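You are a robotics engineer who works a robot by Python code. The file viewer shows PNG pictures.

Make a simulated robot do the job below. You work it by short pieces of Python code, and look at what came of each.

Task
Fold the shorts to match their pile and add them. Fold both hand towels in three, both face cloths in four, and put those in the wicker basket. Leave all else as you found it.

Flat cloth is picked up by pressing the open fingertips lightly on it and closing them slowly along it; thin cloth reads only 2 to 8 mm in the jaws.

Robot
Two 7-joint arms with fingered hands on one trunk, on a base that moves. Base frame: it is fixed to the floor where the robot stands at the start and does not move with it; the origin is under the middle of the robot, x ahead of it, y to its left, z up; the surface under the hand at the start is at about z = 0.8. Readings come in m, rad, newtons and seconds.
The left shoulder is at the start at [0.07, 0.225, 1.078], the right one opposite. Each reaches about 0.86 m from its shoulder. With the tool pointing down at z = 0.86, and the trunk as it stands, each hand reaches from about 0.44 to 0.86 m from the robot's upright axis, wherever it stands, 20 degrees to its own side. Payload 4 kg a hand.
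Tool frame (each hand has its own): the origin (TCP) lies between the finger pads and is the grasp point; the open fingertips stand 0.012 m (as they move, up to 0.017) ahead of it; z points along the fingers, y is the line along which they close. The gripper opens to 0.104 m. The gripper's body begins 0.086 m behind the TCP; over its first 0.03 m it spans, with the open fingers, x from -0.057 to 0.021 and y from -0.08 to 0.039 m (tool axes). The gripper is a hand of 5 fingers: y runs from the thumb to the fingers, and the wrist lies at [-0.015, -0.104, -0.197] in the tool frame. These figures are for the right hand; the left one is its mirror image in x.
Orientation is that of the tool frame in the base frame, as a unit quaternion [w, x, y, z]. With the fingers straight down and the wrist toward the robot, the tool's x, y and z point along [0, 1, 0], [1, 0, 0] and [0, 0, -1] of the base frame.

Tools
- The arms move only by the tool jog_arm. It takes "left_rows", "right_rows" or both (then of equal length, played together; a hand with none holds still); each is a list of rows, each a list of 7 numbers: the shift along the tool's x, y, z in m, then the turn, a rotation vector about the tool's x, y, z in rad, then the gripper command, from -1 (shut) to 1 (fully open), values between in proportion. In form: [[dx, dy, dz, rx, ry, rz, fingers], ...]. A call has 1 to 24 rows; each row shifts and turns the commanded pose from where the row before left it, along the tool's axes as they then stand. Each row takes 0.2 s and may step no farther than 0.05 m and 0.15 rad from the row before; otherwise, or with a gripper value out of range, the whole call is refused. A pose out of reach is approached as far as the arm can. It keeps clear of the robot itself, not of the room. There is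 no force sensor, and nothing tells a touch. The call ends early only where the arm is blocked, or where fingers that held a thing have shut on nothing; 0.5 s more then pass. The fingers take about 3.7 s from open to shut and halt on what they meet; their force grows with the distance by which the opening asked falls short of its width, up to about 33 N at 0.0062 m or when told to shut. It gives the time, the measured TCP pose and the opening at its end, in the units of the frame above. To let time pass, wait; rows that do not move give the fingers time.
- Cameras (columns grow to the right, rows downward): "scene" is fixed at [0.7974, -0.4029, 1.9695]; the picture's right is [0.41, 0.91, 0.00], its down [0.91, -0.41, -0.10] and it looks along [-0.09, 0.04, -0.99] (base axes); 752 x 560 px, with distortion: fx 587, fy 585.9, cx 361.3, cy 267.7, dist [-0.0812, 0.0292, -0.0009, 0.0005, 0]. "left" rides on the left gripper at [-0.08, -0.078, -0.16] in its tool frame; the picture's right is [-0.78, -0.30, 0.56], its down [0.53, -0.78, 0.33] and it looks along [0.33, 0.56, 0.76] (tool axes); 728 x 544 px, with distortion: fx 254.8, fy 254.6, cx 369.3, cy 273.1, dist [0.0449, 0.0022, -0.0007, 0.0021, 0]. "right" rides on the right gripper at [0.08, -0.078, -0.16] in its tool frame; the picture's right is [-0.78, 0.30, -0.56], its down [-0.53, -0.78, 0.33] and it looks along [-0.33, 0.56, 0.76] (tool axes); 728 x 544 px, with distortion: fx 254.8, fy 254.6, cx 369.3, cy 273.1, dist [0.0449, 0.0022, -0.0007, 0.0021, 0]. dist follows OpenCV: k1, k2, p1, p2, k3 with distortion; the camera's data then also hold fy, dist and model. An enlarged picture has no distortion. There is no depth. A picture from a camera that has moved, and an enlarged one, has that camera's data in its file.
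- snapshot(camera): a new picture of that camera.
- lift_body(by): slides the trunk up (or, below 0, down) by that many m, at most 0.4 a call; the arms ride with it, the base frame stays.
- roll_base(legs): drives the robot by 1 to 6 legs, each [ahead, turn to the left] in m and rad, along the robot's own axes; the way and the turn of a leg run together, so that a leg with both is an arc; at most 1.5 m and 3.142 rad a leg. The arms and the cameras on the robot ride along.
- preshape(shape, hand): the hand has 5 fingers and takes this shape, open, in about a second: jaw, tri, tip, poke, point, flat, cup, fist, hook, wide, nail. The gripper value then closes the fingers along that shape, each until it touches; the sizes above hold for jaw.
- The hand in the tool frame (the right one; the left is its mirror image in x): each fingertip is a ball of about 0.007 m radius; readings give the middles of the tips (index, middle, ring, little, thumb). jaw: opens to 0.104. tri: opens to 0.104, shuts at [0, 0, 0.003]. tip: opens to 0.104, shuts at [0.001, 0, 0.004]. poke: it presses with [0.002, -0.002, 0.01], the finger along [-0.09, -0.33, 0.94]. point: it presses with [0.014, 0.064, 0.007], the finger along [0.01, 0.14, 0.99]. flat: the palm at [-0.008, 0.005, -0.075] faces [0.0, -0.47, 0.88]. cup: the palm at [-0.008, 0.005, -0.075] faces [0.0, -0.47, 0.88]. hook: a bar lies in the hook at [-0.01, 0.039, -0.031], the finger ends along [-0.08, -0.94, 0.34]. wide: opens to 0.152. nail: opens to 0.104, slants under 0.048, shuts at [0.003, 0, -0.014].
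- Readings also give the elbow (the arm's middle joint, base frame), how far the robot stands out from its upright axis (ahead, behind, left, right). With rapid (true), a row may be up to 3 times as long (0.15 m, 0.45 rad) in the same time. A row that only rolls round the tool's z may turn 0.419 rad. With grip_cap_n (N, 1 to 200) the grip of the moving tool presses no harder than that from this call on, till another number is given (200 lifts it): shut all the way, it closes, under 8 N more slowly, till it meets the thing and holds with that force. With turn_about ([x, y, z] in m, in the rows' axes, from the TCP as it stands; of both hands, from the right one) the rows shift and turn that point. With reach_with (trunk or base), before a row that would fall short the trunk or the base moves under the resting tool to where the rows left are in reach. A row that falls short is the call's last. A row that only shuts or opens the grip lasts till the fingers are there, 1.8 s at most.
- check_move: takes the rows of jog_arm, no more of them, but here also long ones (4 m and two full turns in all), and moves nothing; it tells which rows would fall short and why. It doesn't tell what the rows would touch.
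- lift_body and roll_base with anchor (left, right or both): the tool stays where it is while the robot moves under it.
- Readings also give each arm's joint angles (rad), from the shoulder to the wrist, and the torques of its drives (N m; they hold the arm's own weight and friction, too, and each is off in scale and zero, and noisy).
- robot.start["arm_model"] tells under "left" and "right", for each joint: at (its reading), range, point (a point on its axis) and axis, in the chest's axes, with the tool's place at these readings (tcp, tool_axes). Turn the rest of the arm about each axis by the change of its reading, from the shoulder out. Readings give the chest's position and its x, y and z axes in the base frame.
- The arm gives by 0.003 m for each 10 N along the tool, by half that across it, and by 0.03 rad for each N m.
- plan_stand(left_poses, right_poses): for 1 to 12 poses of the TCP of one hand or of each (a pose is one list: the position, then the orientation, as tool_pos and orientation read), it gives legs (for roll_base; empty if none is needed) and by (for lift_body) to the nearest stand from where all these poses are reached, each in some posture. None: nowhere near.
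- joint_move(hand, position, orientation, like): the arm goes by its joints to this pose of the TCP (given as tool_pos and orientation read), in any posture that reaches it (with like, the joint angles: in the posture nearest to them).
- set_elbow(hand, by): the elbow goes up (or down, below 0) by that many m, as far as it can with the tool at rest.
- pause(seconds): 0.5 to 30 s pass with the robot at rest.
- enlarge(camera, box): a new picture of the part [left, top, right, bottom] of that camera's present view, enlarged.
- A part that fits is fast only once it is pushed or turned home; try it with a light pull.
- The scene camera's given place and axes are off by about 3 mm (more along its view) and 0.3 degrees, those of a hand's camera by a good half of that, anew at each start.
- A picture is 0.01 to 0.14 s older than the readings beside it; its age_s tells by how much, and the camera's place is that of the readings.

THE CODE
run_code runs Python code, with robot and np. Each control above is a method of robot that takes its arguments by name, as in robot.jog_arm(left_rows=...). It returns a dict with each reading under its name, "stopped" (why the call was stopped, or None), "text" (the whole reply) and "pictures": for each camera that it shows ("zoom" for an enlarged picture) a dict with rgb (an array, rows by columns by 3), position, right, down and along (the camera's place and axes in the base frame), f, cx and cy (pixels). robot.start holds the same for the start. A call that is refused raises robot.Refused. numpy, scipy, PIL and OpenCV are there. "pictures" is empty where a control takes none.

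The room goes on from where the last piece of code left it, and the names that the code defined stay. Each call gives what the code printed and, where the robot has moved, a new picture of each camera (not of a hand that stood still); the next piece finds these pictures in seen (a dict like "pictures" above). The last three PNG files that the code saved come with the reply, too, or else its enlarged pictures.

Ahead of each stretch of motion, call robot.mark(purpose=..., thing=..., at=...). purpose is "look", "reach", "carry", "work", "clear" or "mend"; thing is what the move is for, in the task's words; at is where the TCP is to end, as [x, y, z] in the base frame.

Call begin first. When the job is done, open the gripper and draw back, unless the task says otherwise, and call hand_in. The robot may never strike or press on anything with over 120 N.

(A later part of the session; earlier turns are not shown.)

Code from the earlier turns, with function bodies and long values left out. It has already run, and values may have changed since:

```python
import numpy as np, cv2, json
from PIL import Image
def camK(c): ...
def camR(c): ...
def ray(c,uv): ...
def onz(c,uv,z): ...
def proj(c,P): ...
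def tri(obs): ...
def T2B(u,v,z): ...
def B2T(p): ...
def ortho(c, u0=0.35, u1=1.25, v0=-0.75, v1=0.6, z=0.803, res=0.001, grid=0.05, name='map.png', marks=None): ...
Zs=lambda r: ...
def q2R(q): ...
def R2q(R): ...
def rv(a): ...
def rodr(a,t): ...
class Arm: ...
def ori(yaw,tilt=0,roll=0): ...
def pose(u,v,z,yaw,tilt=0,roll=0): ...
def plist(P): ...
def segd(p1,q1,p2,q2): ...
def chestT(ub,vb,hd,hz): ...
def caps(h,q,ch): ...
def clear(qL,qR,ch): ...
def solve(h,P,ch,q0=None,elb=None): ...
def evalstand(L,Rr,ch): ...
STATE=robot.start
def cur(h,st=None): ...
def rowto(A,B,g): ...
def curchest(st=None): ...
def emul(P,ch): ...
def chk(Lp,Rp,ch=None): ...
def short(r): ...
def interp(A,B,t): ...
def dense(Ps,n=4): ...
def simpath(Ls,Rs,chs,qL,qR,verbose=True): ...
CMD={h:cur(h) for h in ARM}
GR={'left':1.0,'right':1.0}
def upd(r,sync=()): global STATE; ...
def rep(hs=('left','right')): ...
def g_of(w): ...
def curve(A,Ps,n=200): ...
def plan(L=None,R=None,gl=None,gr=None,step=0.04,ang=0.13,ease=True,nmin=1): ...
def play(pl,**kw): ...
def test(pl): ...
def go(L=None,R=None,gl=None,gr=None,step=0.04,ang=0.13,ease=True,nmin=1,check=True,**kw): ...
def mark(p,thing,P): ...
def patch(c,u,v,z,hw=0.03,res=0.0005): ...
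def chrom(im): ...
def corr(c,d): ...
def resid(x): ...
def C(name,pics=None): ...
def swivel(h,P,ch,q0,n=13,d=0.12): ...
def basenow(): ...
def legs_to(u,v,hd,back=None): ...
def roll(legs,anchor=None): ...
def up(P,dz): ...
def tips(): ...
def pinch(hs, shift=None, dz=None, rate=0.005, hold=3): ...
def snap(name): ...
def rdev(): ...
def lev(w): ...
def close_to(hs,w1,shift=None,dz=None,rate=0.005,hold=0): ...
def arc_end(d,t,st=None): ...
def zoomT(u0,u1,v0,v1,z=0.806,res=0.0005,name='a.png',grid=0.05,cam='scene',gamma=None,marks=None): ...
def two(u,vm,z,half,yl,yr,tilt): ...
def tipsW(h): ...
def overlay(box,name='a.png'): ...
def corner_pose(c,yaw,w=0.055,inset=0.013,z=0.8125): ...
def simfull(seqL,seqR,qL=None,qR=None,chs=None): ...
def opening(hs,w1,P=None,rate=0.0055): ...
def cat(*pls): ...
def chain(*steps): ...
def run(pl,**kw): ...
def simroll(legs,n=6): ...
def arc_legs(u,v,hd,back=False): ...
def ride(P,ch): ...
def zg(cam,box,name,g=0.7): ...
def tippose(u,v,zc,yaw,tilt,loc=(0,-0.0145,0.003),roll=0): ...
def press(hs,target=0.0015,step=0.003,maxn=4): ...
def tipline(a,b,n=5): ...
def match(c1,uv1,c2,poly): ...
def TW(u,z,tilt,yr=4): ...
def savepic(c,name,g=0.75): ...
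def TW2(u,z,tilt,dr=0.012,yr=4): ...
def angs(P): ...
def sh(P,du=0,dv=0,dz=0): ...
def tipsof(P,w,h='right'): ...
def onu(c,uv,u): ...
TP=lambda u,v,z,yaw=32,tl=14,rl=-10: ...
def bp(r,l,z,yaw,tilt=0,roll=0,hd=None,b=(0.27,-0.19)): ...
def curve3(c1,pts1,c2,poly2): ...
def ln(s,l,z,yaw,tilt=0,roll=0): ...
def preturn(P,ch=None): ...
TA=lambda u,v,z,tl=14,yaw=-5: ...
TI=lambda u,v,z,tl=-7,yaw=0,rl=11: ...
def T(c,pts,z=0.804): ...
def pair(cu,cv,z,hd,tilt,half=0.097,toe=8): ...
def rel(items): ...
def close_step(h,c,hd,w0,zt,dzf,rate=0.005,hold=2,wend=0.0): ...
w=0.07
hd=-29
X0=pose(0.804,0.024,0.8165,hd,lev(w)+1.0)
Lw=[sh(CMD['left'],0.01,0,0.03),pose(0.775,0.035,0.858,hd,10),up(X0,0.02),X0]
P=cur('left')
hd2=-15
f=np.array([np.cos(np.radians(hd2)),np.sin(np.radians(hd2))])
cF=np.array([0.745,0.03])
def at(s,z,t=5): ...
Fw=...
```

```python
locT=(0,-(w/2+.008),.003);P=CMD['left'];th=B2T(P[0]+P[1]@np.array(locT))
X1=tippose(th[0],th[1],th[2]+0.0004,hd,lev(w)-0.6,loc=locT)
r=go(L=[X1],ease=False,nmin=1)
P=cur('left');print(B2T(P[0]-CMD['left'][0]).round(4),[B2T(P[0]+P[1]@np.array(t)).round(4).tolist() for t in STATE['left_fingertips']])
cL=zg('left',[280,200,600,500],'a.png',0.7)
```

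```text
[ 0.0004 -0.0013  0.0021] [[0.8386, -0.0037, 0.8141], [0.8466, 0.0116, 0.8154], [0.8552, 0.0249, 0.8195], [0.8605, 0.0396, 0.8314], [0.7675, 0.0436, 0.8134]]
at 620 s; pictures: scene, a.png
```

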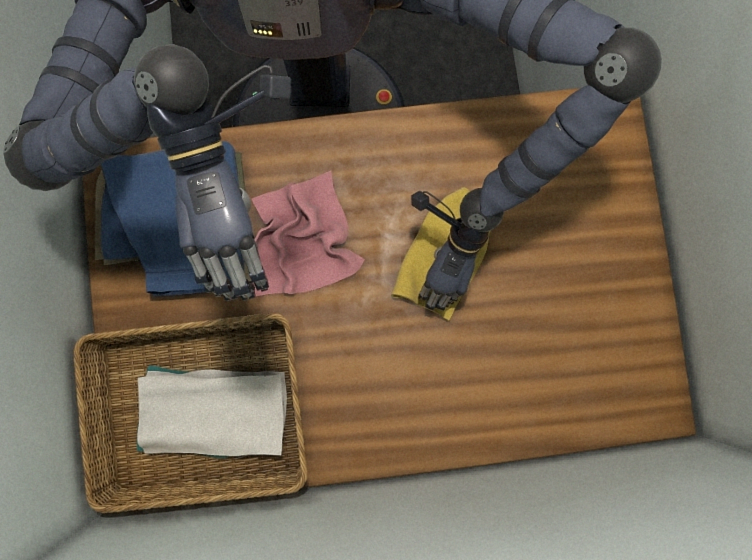

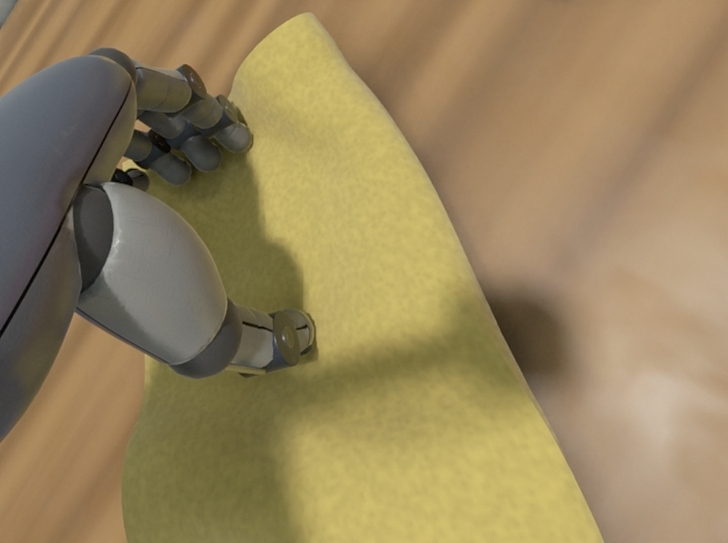

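```python
P=CMD['left'];X2=(P[0]+np.array([0,0,-0.0004]),P[1]@rv([np.radians(0.5),0,0]))
print(np.degrees(np.arcsin(P[1][2,1])),np.degrees(np.arcsin(X2[1][2,1])),lev(w))
CMD_old=CMD['left']
mark('work','yellow face cloth',X2)
r=play({'left':[(X2,GR['left'])]})
r=close_to(['left'],0.0,hold=2)
rep(['left']);tips()
cL=zg('left',[280,200,560,410],'a.png',0.7)
```

```text
0.7778606850101749 0.27786068501017475 1.377860685010175
left T [0.8049 0.0225 0.8177] dev [ 0.8 -1.4  2.4] 0.008 w 0.0126 elb [0.58 0.26 1.24] q [-1.    2.23  0.33  2.    0.34 -0.32  1.62]
base [ 0.266 -0.19 ] -7.1 chest 1.141 t 624.3
left [[0.0005, 0.0156, 0.0039], [0.0111, 0.0152, 0.0026], [0.028, 0.0136, 0.0004], [0.0009, -0.0025, -0.0005]] [7.8, 3.72, 3.01, -0.52, 0.16, -0.11, -0.09]
right [[0.0057, 0.0272, 0.0038], [-0.011, 0.0273, 0.0043], [-0.0268, 0.0288, 0.0006], [-0.0003, -0.0281, 0.0025]] [10.65, 0.36, 4.48, -0.41, -1.09, 0.84, -0.1]
at 624 s; pictures: scene, left, a.png
```

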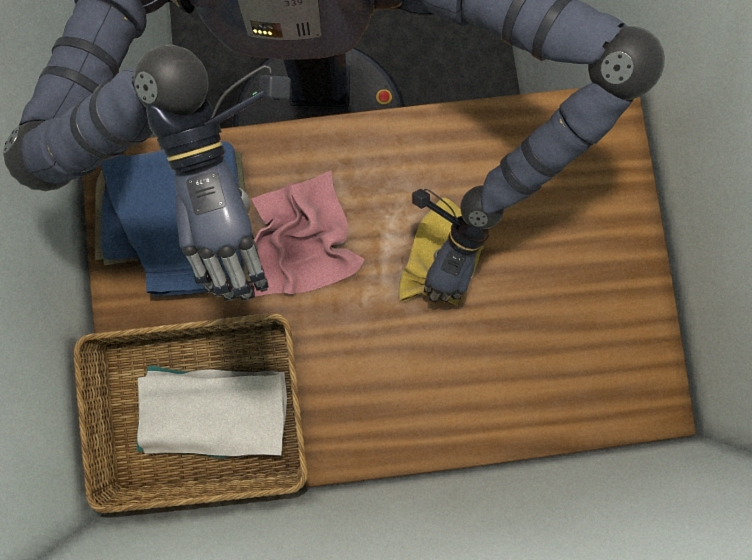

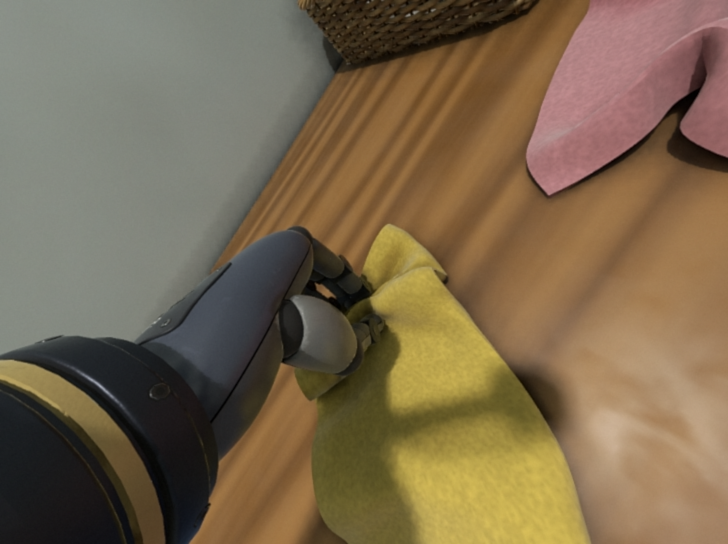

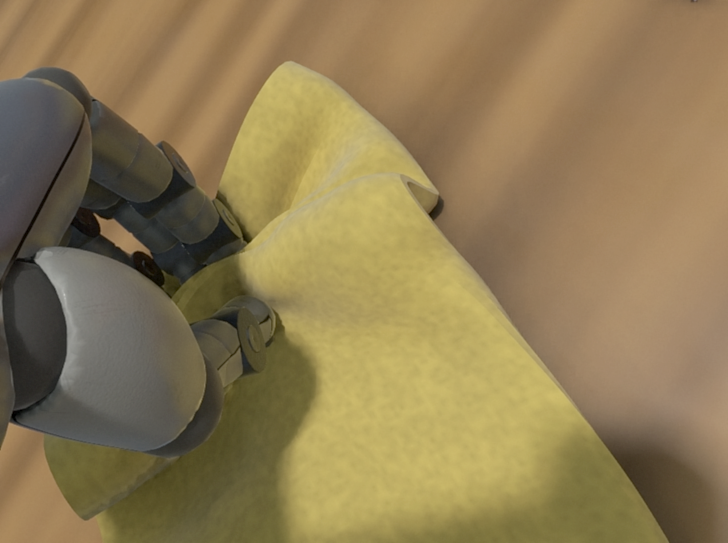

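```python
G1=pose(0.785,0.035,0.865,-28,6);G2=pose(0.735,0.075,0.925,-26,14)
qL,qR=simfull([G1,G2],[CMD['right']]*2)
for s in swivel('left',G2,curchest(),qL,n=24,d=0.15)[:25:3]: print(s[0],s[1].round(2),s[2].round(2),round(s[3],2))
```

```text
0 err 0.0 arm/wall/body [0.34 0.1  0.25] eL [0.58 0.26 1.24] eR [ 0.61 -0.54  1.2 ] [-1.   2.2  0.3  2.   0.3 -0.3  1.6] [ 1.7  0.3 -0.9  1.8  0.8 -1.7  0.9]
1 err 0.0 arm/wall/body [0.34 0.1  0.25] eL [0.54 0.28 1.26] eR [ 0.61 -0.54  1.2 ] [-0.7  2.2  0.2  2.1  0.4 -0.3  1.6] [ 1.7  0.3 -0.9  1.8  0.8 -1.7  0.9]
2 err 0.0 arm/wall/body [0.34 0.1  0.24] eL [0.42 0.32 1.27] eR [ 0.61 -0.54  1.2 ] [-0.   2.  -0.4  2.4  0.3 -0.3  1.5] [ 1.7  0.3 -0.9  1.8  0.8 -1.7  0.9]
-23 [ 2.14  1.76 -2.28  2.36  1.02 -0.71  0.48] [0.37 0.35 1.1 ] 0.15
-20 [ 1.81  1.73 -1.99  2.36  1.   -0.65  0.54] [0.37 0.36 1.13] 0.15
-17 [ 1.48  1.71 -1.69  2.36  0.98 -0.6   0.59] [0.38 0.36 1.14] 0.15
-14 [ 1.16  1.72 -1.39  2.36  0.95 -0.56  0.65] [0.38 0.35 1.16] 0.15
-11 [ 0.83  1.73 -1.09  2.36  0.91 -0.52  0.71] [0.38 0.35 1.17] 0.15
-8 [ 0.51  1.78 -0.81  2.36  0.85 -0.46  0.81] [0.39 0.35 1.19] 0.15
-5 [ 0.23  1.86 -0.59  2.36  0.71 -0.38  1.  ] [0.4  0.34 1.22] 0.15
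-2 [ 0.05  1.95 -0.48  2.36  0.48 -0.31  1.3 ] [0.41 0.33 1.26] 0.15
0 [-0.02  2.01 -0.45  2.36  0.29 -0.29  1.51] [0.42 0.32 1.27] 0.15
at 624 s; pictures: none, as the robot has not moved
```

```python
mark('work','yellow face cloth',Fw[-1])
r=go(L=[G1,G2],step=0.022)
rep(['left'])
dzE=1.16-STATE['left_elbow'][2]
r=robot.set_elbow(hand='left',by=float(dzE));upd(r);print(r['text'][:80]);rep(['left'])
G3=pose(0.78,0.05,0.99,-24,8);G4=at(0.13,1.03,6)
simfull([G3,G4],[CMD['right']]*2)
```

```text
left T [0.735  0.0744 0.9252] dev [ 0.  -0.6  0.2] 0.002 w 0.0069 elb [0.42 0.32 1.28] q [-0.03  2.02 -0.44  2.36  0.26 -0.29  1.54]
base [ 0.266 -0.19 ] -7.1 chest 1.142 t 626.4
time: 628.7
left_tool_pos: [0.7215, -0.1587, 0.9248]
left_orientation: [0.111, 0
left T [0.735  0.0746 0.9248] dev [-0.  -0.4 -0.2] 0.003 w 0.0055 elb [0.38 0.35 1.17] q [ 0.94  1.72 -1.19  2.36  0.93 -0.54  0.68]
base [ 0.266 -0.19 ] -7.1 chest 1.141 t 628.7
0 err 0.0 arm/wall/body [0.34 0.1  0.24] eL [0.38 0.35 1.17] eR [ 0.61 -0.54  1.2 ] [ 0.9  1.7 -1.2  2.4  0.9 -0.5  0.7] [ 1.7  0.3 -0.9  1.8  0.8 -1.7  0.9]
1 err 0.0 arm/wall/body [0.27 0.1  0.25] eL [0.46 0.34 1.13] eR [ 0.61 -0.54  1.2 ] [ 1.1  1.5 -1.   2.2  1.2 -1.   0.6] [ 1.7  0.3 -0.9  1.8  0.8 -1.7  0.9]
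2 err 0.0 arm/wall/body [0.19 0.1  0.25] eL [0.58 0.27 1.1 ] eR [ 0.61 -0.54  1.2 ] [ 1.3  1.  -1.   1.9  1.1 -1.4  0.7] [ 1.7  0.3 -0.9  1.8  0.8 -1.7  0.9]
at 629 s; pictures: scene, left
```

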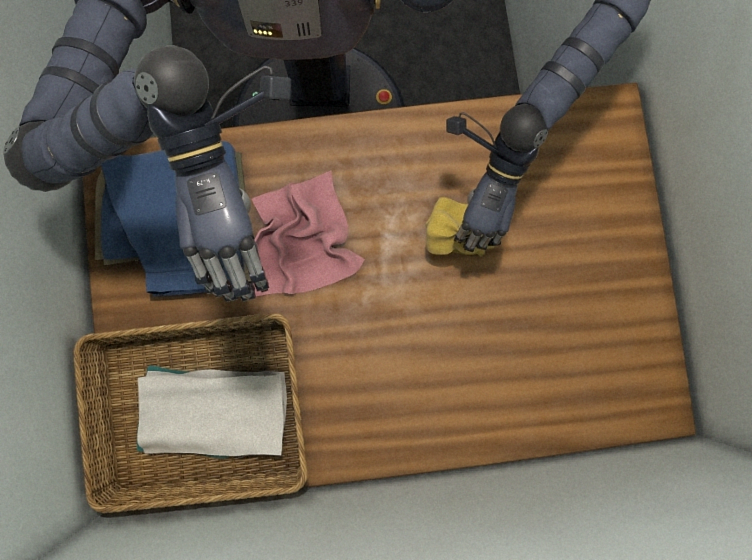

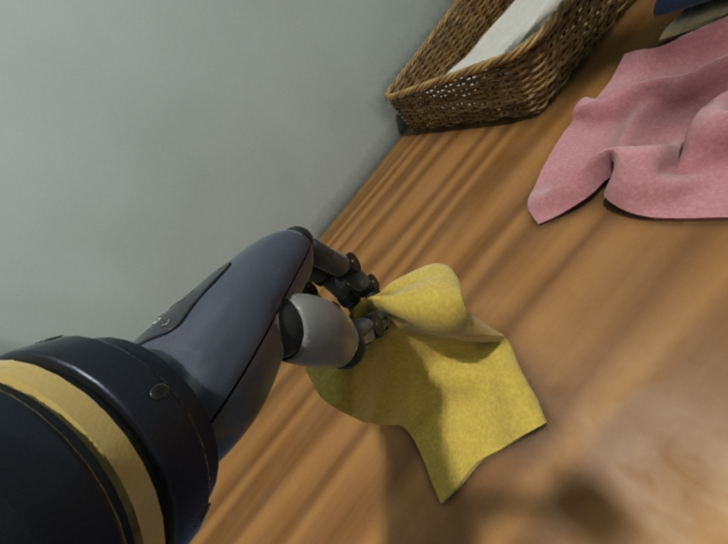

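```python
r=go(L=[G3,G4],step=0.035)
rep(['left']);tips()
cL=zg('left',[290,230,590,480],'a.png',0.7);cR=zg('right',[0,280,200,480],'b.png',0.7)
```

```text
left T [ 0.8707 -0.004   1.0298] dev [ 0.2 -0.4 -0.2] 0.003 w 0.0053 elb [0.58 0.27 1.1 ] q [ 1.31  1.02 -0.99  1.92  1.08 -1.36  0.68]
base [ 0.266 -0.19 ] -7.1 chest 1.141 t 630.9
left [[-0.0061, 0.0153, 0.0044], [0.0109, 0.0131, 0.0042], [0.0263, 0.0072, 0.0004], [-0.002, -0.0025, -0.0009]] [9.78, 1.99, 8.49, 0.73, -0.28, 0.55, 0.0]
right [[0.0057, 0.0272, 0.0038], [-0.011, 0.0273, 0.0043], [-0.0268, 0.0288, 0.0006], [-0.0003, -0.0281, 0.0025]] [10.04, 0.63, 4.87, -0.39, -1.09, 0.84, -0.05]
at 632 s; pictures: scene, left, a.png, b.png
```

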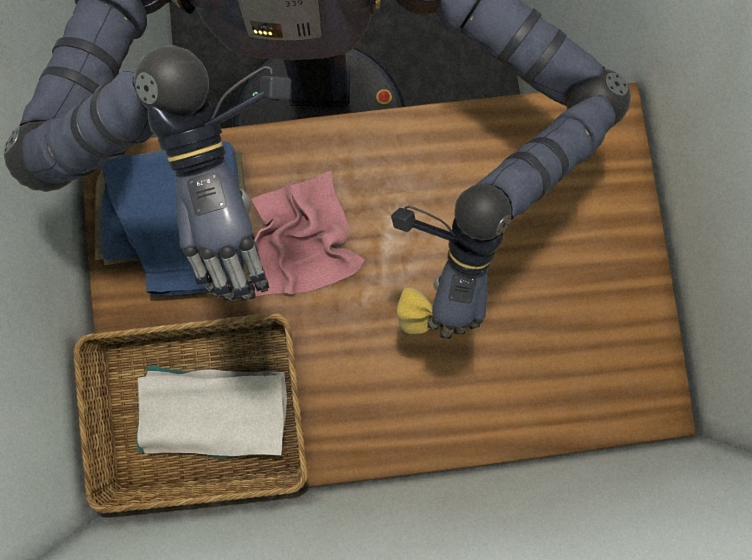

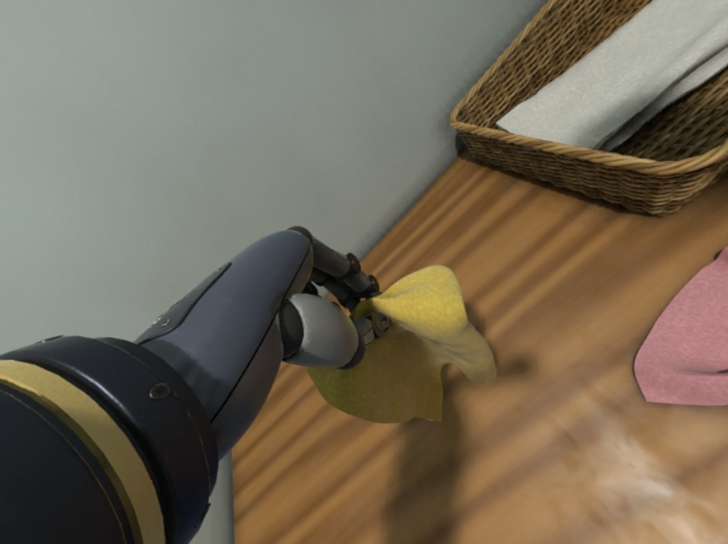

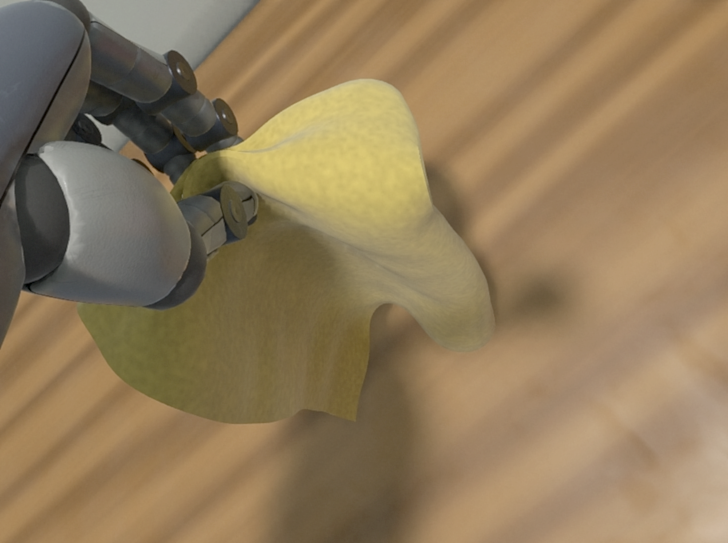

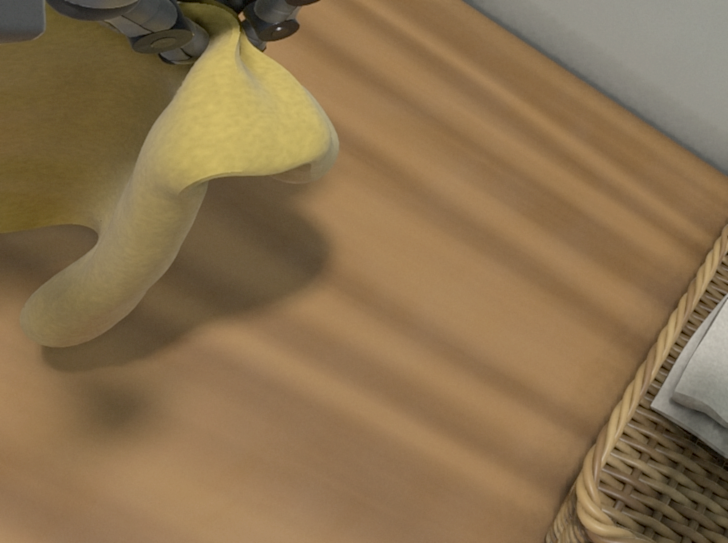

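```python
cR=snap('right');im=Image.fromarray(np.clip((cR['rgb'][180:480,0:260]/255.)**0.6*255,0,255).astype(np.uint8)).resize((780,900),Image.BICUBIC);im.save('a.png')
cS=zoomT(0.75,1.02,-0.14,0.13,z=0.9,res=0.00035,name='c.png',gamma=0.7)
cR=zg('right',[0,280,200,480],'b.png',0.7)
rel([('tube end',(470,350),(55,345)),('kink',(433,205),(182,190)),('end mid',(385,305),(92,227))])
```

```text
tube end fwd -0.027 left -0.007 z 0.799 [0.0051, 0.0051]
kink fwd -0.026 left -0.056 z 1.008 [0.0003, 0.0003]
end mid fwd -0.010 left 0.009 z 0.877 [0.0006, 0.0006]
at 633 s; pictures: a.png, c.png, b.png
```

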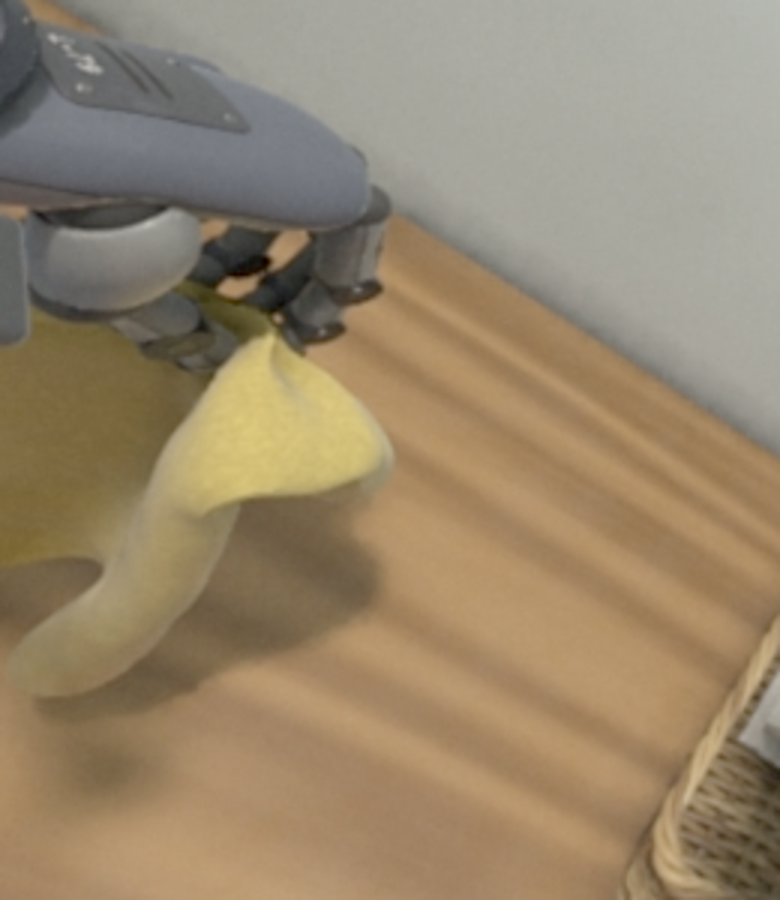

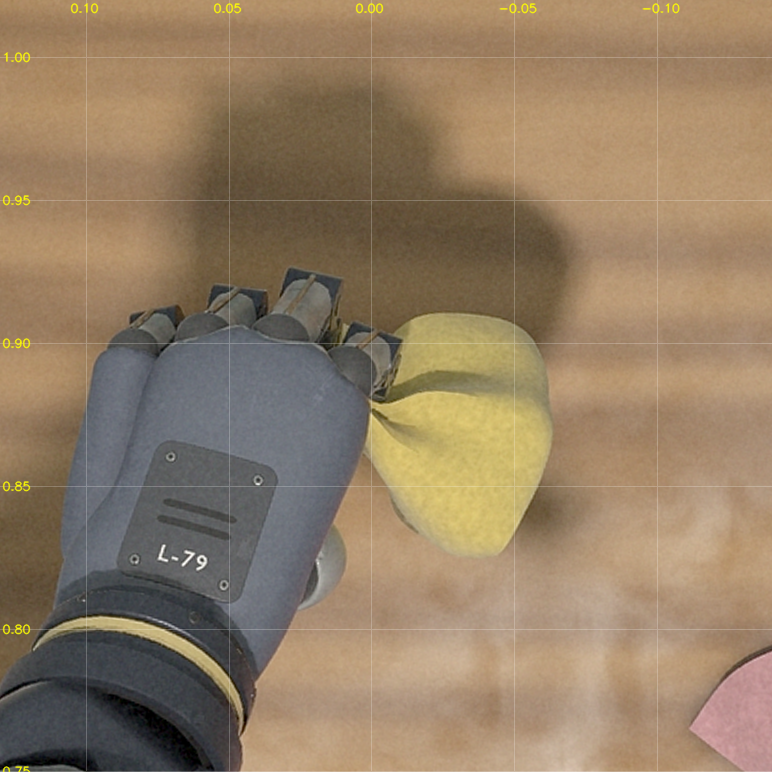

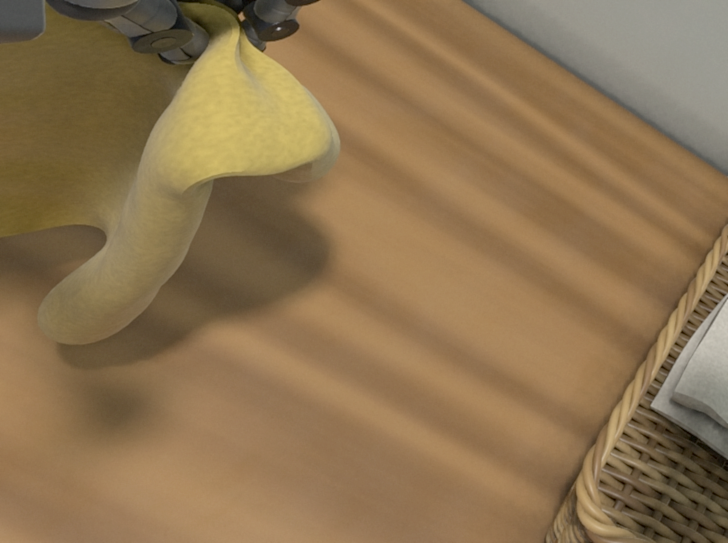

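```python
Dw=[at(0.21,1.025,6),at(0.185,0.995,6),at(0.12,0.955,6),at(0.06,0.91,6),at(0.03,0.88,5)]
print(short(chk(Dw,None)));simfull(Dw,[CMD['right']]*len(Dw))
r=go(L=Dw,step=[0.03,0.02,0.02,0.018,0.015])
rep(['left'])
cL=zg('left',[290,180,590,430],'a.png',0.7)
cS=zoomT(0.70,1.02,-0.16,0.16,res=0.0004,name='c.png',gamma=0.9)
```

```text
every row is in reach
left fingertips at the last pose, as n
0 err 0.0 arm/wall/body [0.19 0.1  0.25] eL [0.58 0.27 1.1 ] eR [ 0.61 -0.54  1.2 ] [ 1.3  1.  -1.   1.9  1.1 -1.4  0.7] [ 1.7  0.3 -0.9  1.8  0.8 -1.7  0.9]
1 err 0.0 arm/wall/body [0.17 0.1  0.25] eL [0.62 0.22 1.1 ] eR [ 0.61 -0.54  1.2 ] [ 1.4  0.8 -1.   1.6  1.  -1.3  0.6] [ 1.7  0.3 -0.9  1.8  0.8 -1.7  0.9]
2 err 0.0 arm/wall/body [0.18 0.1  0.25] eL [0.6  0.24 1.09] eR [ 0.61 -0.54  1.2 ] [ 1.3  0.9 -1.   1.7  1.  -1.3  0.6] [ 1.7  0.3 -0.9  1.8  0.8 -1.7  0.9]
3 err 0.0 arm/wall/body [0.2  0.1  0.25] eL [0.56 0.29 1.08] eR [ 0.61 -0.54  1.2 ] [ 1.1  1.1 -1.   2.   0.9 -1.2  0.8] [ 1.7  0.3 -0.9  1.8  0.8 -1.7  0.9]
4 err 0.0 arm/wall/body [0.25 0.1  0.25] eL [0.51 0.32 1.08] eR [ 0.61 -0.54  1.2 ] [ 1.   1.2 -1.1  2.2  0.8 -1.1  0.9] [ 1.7  0.3 -0.9  1.8  0.8 -1.7  0.9]
5 err 0.0 arm/wall/body [0.3  0.1  0.25] eL [0.49 0.33 1.08] eR [ 0.61 -0.54  1.2 ] [ 0.9  1.3 -1.1  2.3  0.8 -1.   1. ] [ 1.7  0.3 -0.9  1.8  0.8 -1.7  0.9]
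left T [0.7741 0.0223 0.8792] dev [ 0.1  0.  -0.8] 0.003 w 0.0053 elb [0.49 0.32 1.08] q [ 0.88  1.31 -1.09  2.26  0.75 -1.04  0.95]
base [ 0.266 -0.19 ] -7.1 chest 1.141 t 637.1
at 637 s; pictures: scene, left, a.png, c.png
```

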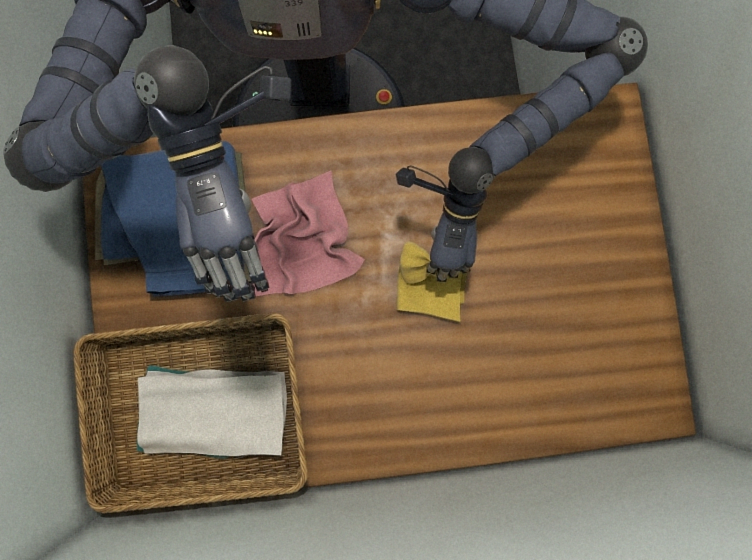

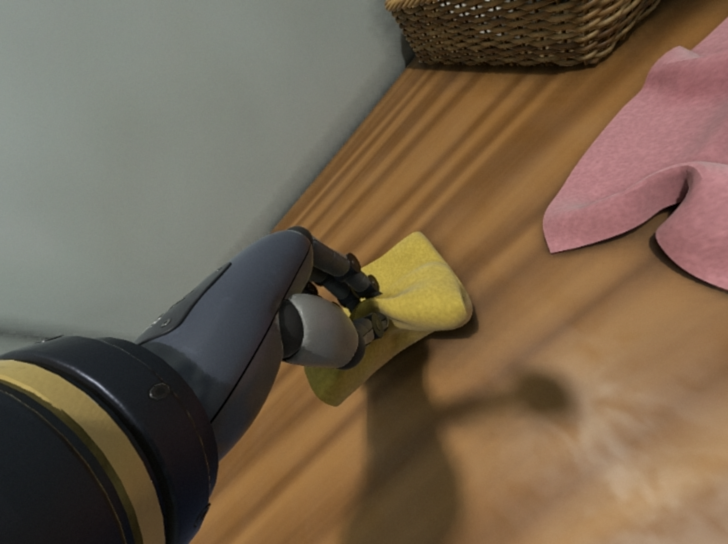

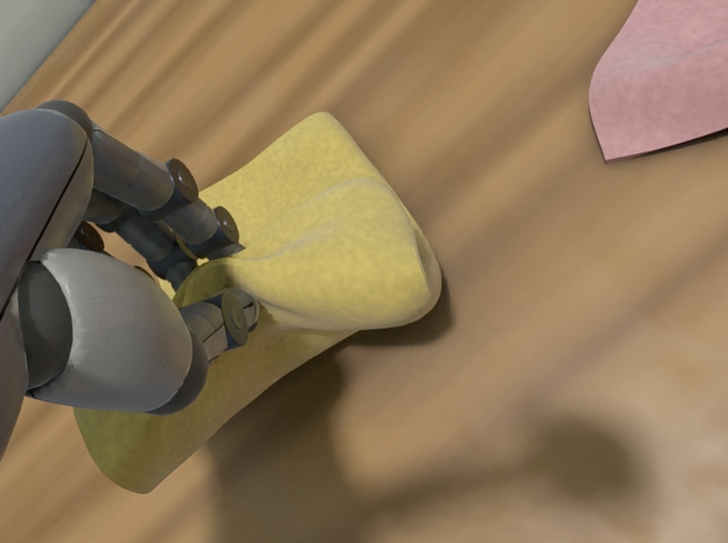

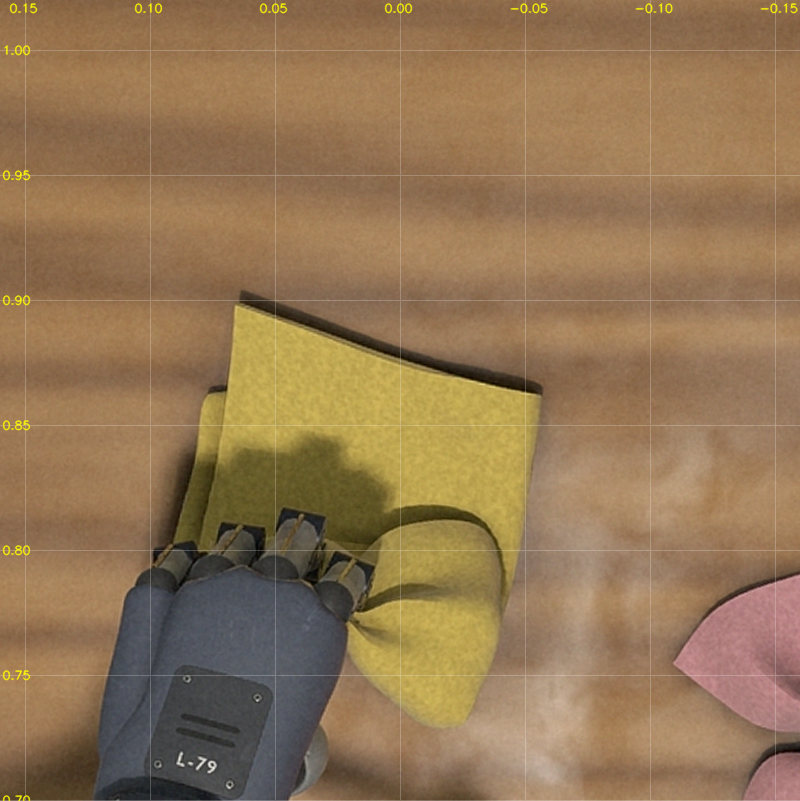

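```python
Dw=[pose(0.772,0.024,0.858,-12,3),pose(0.785,0.022,0.836,-10,0)]
r=go(L=Dw,step=0.012)
rep(['left'])
cL=zg('left',[290,200,590,450],'a.png',0.7)
cS=zoomT(0.68,0.96,-0.12,0.16,res=0.00035,name='c.png',gamma=0.9)
```

```text
left T [0.7849 0.0222 0.8363] dev [-0.1  0.2  0.3] 0.006 w 0.0053 elb [0.51 0.31 1.06] q [ 0.88  1.2  -1.16  2.15  0.7  -1.1   1.01]
base [ 0.266 -0.19 ] -7.1 chest 1.141 t 638.6
at 639 s; pictures: scene, left, a.png, c.png
```

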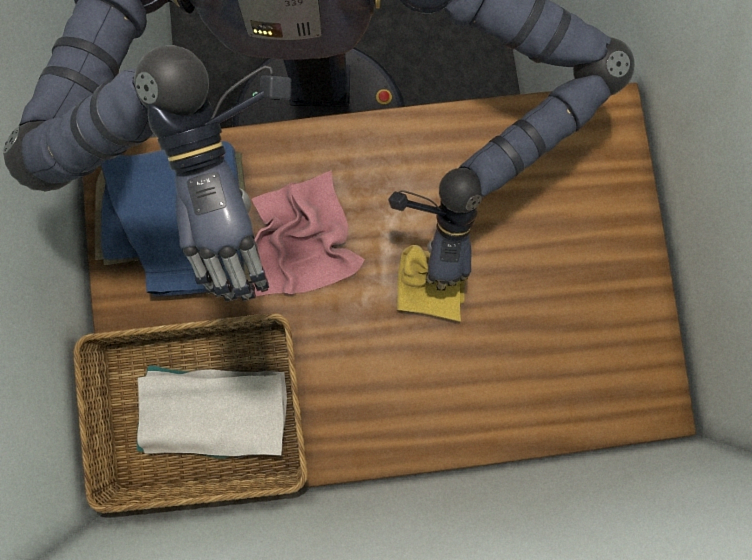

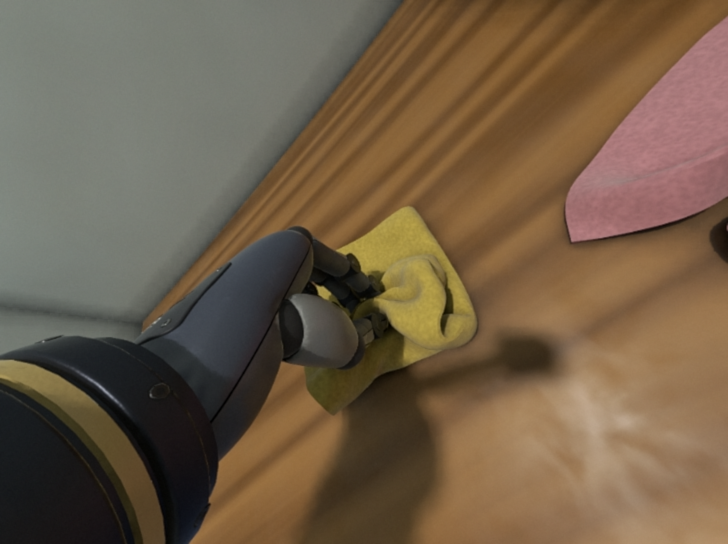

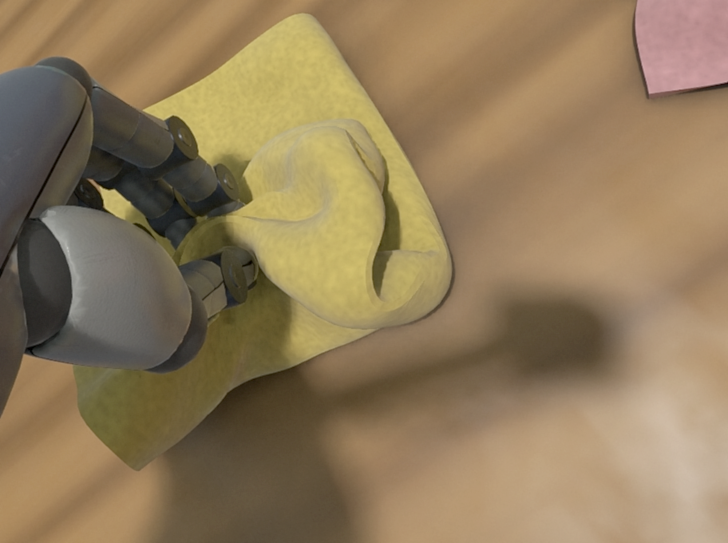

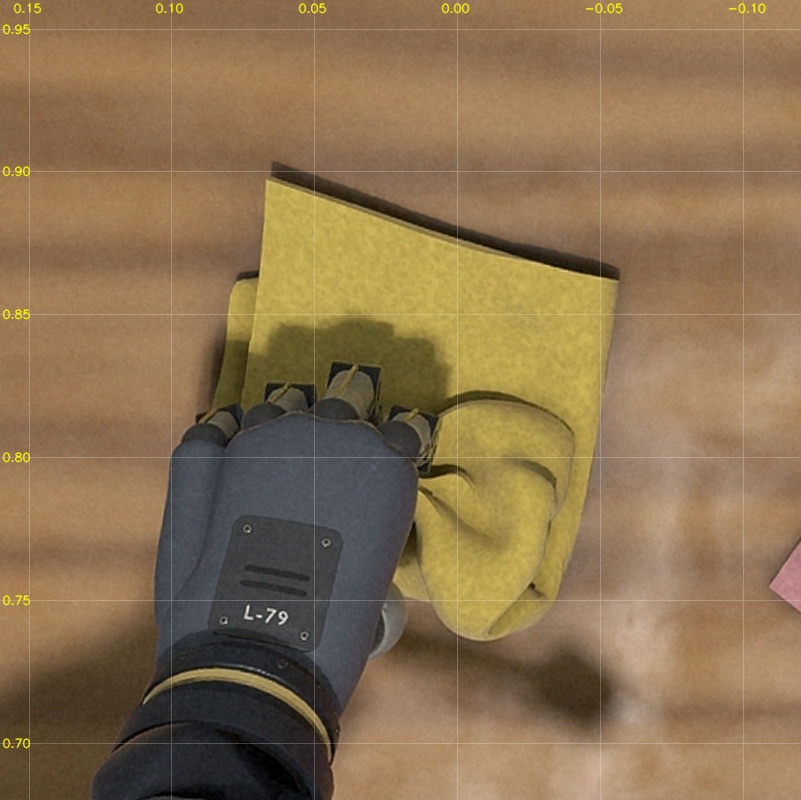

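```python
O0=pose(0.772,0.024,0.84,-10,0);O1=pose(0.795,0.020,0.838,-10,3);O2=pose(0.79,0.04,0.90,-10,8);O3=pose(0.72,0.10,0.92,-12,15)
mark('clear','yellow face cloth',O3)
r=run(chain(lambda:plan(L=[O0],step=0.008,ease=False),lambda:opening(['left'],0.06,{'left':O1}),lambda:plan(L=[O2,O3],step=[0.015,0.03])))
rep(['left'])
cL=zg('left',[340,150,560,340],'a.png',0.7)
cS=zoomT(0.68,0.96,-0.12,0.16,res=0.00035,name='c.png',gamma=0.9)
```

```text
left T [0.7193 0.0992 0.9193] dev [-0.7 -0.8 -0.7] 0.003 w 0.06 elb [0.37 0.35 1.19] q [ 0.8   1.81 -1.16  2.47  0.5  -0.64  1.22]
base [ 0.266 -0.19 ] -7.1 chest 1.141 t 643.3
at 643 s; pictures: scene, left, a.png, c.png
```

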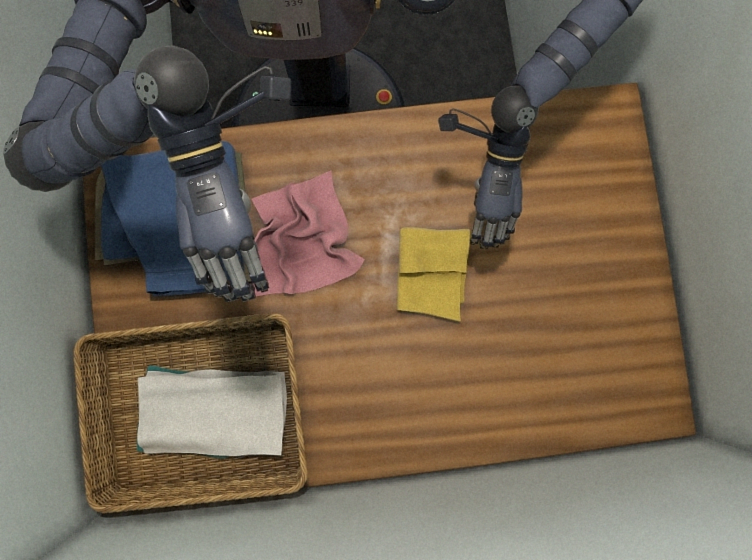

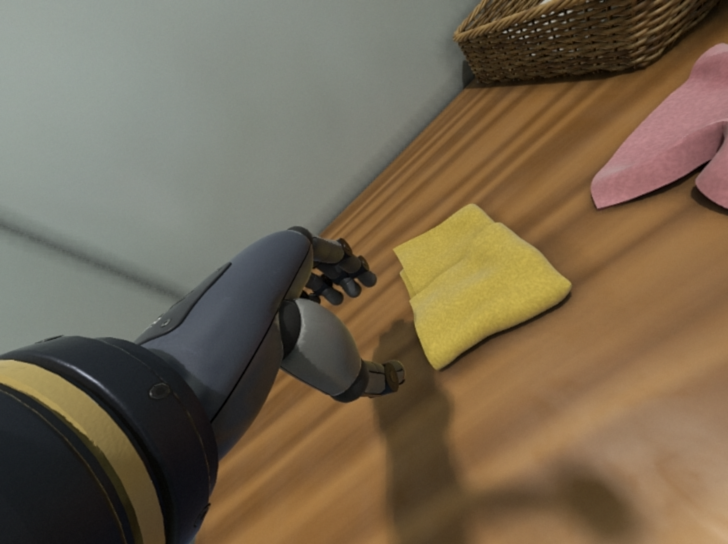

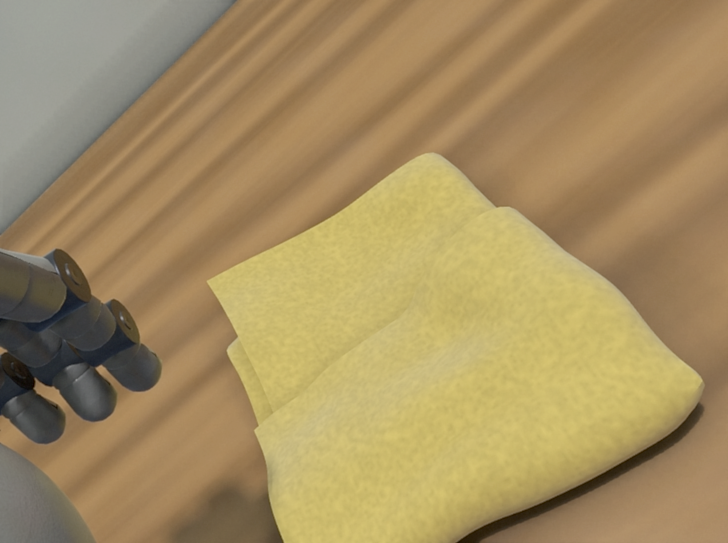

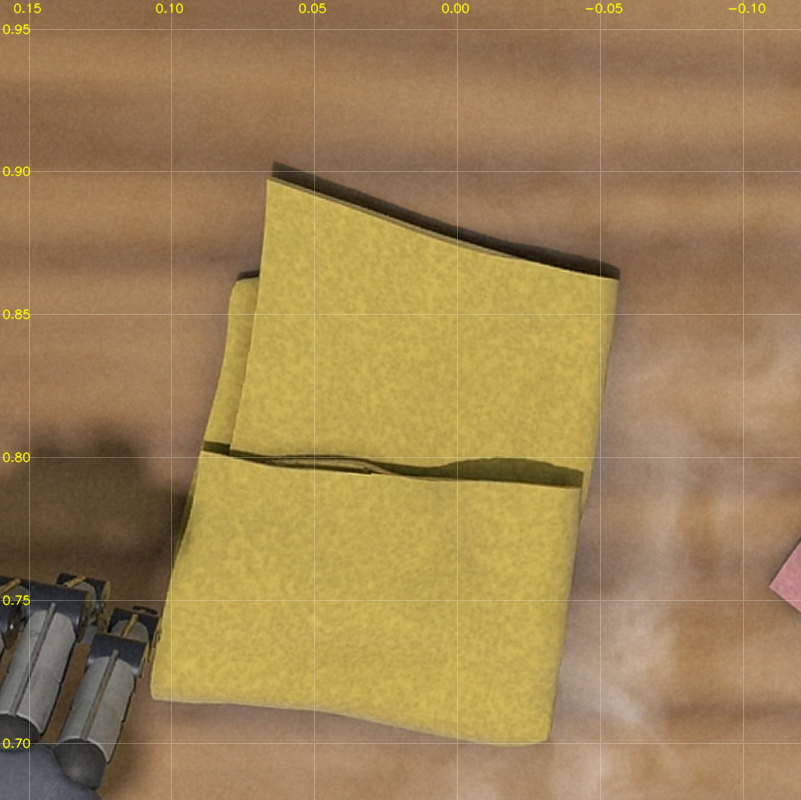

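```python
hd=-8;f=np.array([np.cos(np.radians(hd)),np.sin(np.radians(hd))])
def span_pose(th,hd,w,zt,zf):
    s=w+0.015;t=np.degrees(np.arcsin((zf-zt+0.001)/s));return tippose(th[0],th[1],zt,hd,t,loc=(0,-(w/2+.008),.003))
th=np.array([0.807,0.002])
U0=span_pose(th,hd,0.016,0.8155,0.8128)
print(short(chk([up(U0,0.04),U0,span_pose(th,hd,0.104,0.8148,0.8118)],None)));simfull([up(U0,0.04),U0,span_pose(th,hd,0.104,0.8148,0.8118)],[CMD['right']]*3)
print(tipsof(U0,0.016,'left'))
mark('mend','yellow face cloth',U0)
r=go(L=[up(U0,0.04),U0],gl=[g_of(0.016),g_of(0.016)],step=[0.03,0.012])
print(press(['left'],0.0012,step=0.0015),B2T(CMD['left'][0]-U0[0]));rep(['left'])
P=cur('left');print([B2T(P[0]+P[1]@np.array(t)).round(4).tolist() for t in STATE['left_fingertips']])
cL=zg('left',[290,200,590,450],'a.png',0.7)
```

```text
every row is in reach
left fingertips at the last pose, as n
0 err 0.0 arm/wall/body [0.34 0.1  0.23] eL [0.37 0.35 1.19] eR [ 0.61 -0.54  1.2 ] [ 0.8  1.8 -1.2  2.5  0.5 -0.6  1.2] [ 1.7  0.3 -0.9  1.8  0.8 -1.7  0.9]
1 err 0.0 arm/wall/body [0.29 0.1  0.25] eL [0.55 0.28 1.03] eR [ 0.61 -0.54  1.2 ] [ 0.9  1.  -1.   2.   0.8 -1.3  0.9] [ 1.7  0.3 -0.9  1.8  0.8 -1.7  0.9]
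2 err 0.0 arm/wall/body [0.3  0.1  0.25] eL [0.54 0.27 1.02] eR [ 0.61 -0.54  1.2 ] [ 0.8  1.  -1.   2.   0.7 -1.2  0.9] [ 1.7  0.3 -0.9  1.8  0.8 -1.7  0.9]
3 err 0.0 arm/wall/body [0.32 0.1  0.25] eL [0.56 0.25 1.01] eR [ 0.61 -0.54  1.2 ] [ 0.9  0.9 -1.   1.8  0.7 -1.2  0.9] [ 1.7  0.3 -0.9  1.8  0.8 -1.7  0.9]
{'thumb': [0.807, 0.002, 0.816], 'index': [0.837, -0.008, 0.813], 'mid': [0.839, 0.009, 0.813], 'ring': [0.843, 0.025, 0.817], 'cam': [0.743, -0.07, 0.982], 'wrist': [0.733, 0.028, 1.02]}
{'left': np.float64(0.0012)} [0. 0. 0.]
left T [ 8.231e-01 -8.000e-04  8.188e-01] dev [ 0.2 -0.6  1.2] 0.006 w 0.015 elb [0.55 0.28 1.03] q [ 0.91  1.03 -1.14  1.96  0.74 -1.18  0.95]
base [ 0.266 -0.19 ] -7.1 chest 1.141 t 645.6
[[0.8374, -0.0084, 0.8139], [0.8397, 0.0086, 0.8144], [0.8432, 0.0248, 0.8188], [0.8479, 0.0394, 0.8307], [0.8077, 0.0016, 0.8168]]
at 646 s; pictures: scene, left, a.png
```

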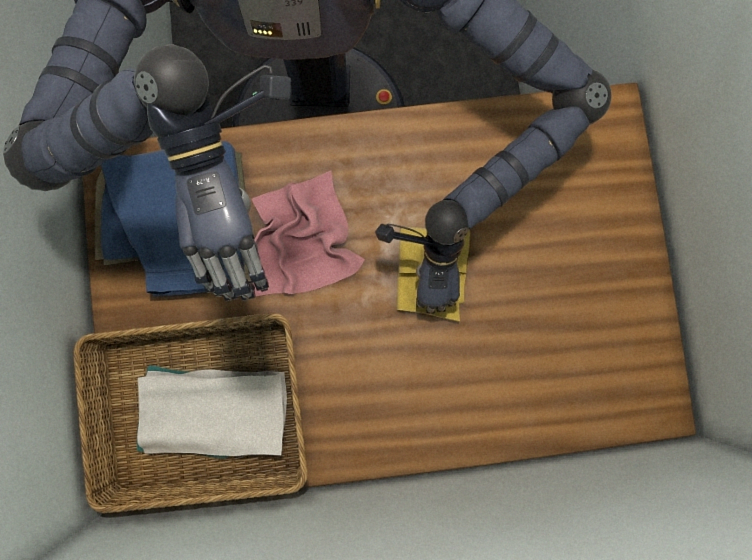

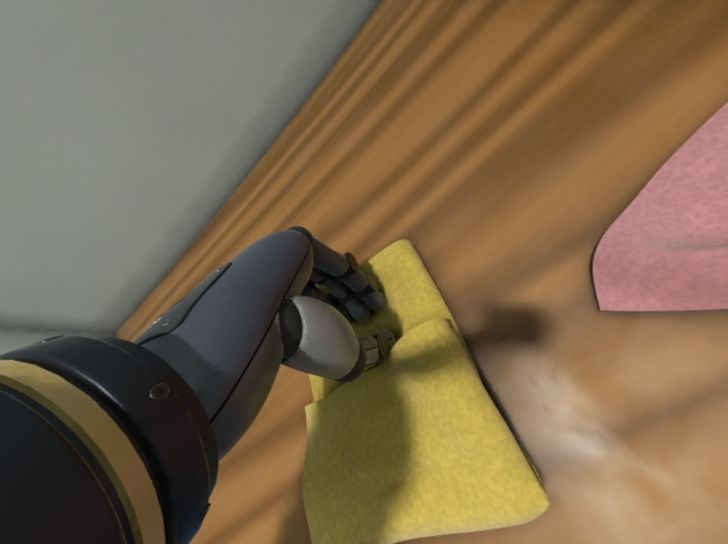

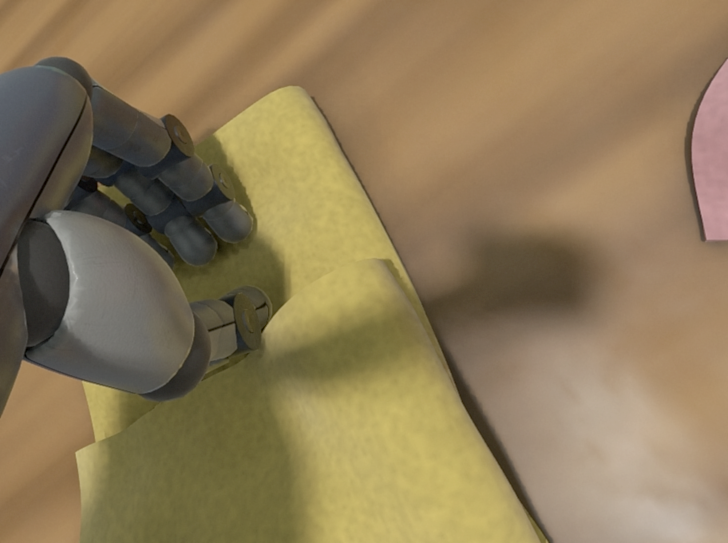

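```python
rows=[(span_pose(th,hd,w,0.8139,0.8125),g_of(min(w+0.003,0.104))) for w in list(np.arange(0.016,0.104,0.005))+[0.104,0.104]]
mark('work','yellow face cloth',rows[-1][0])
r=play({'left':rows})
rep(['left'])
P=cur('left');print([B2T(P[0]+P[1]@np.array(t)).round(4).tolist() for t in STATE['left_fingertips']])
cL=zg('left',[260,200,640,540],'a.png',0.7)
```

```text
left T [ 0.866  -0.0067  0.8173] dev [-0.4 -0.3  0.6] 0.004 w 0.0973 elb [0.56 0.26 1.02] q [ 0.93  0.95 -1.13  1.83  0.71 -1.12  0.9 ]
base [ 0.266 -0.19 ] -7.1 chest 1.141 t 650.0
[[0.9238, -0.0208, 0.8141], [0.9289, -0.0049, 0.813], [0.9295, 0.0125, 0.8175], [0.9257, 0.0266, 0.8348], [0.8071, 0.0017, 0.8158]]
at 650 s; pictures: scene, left, a.png
```

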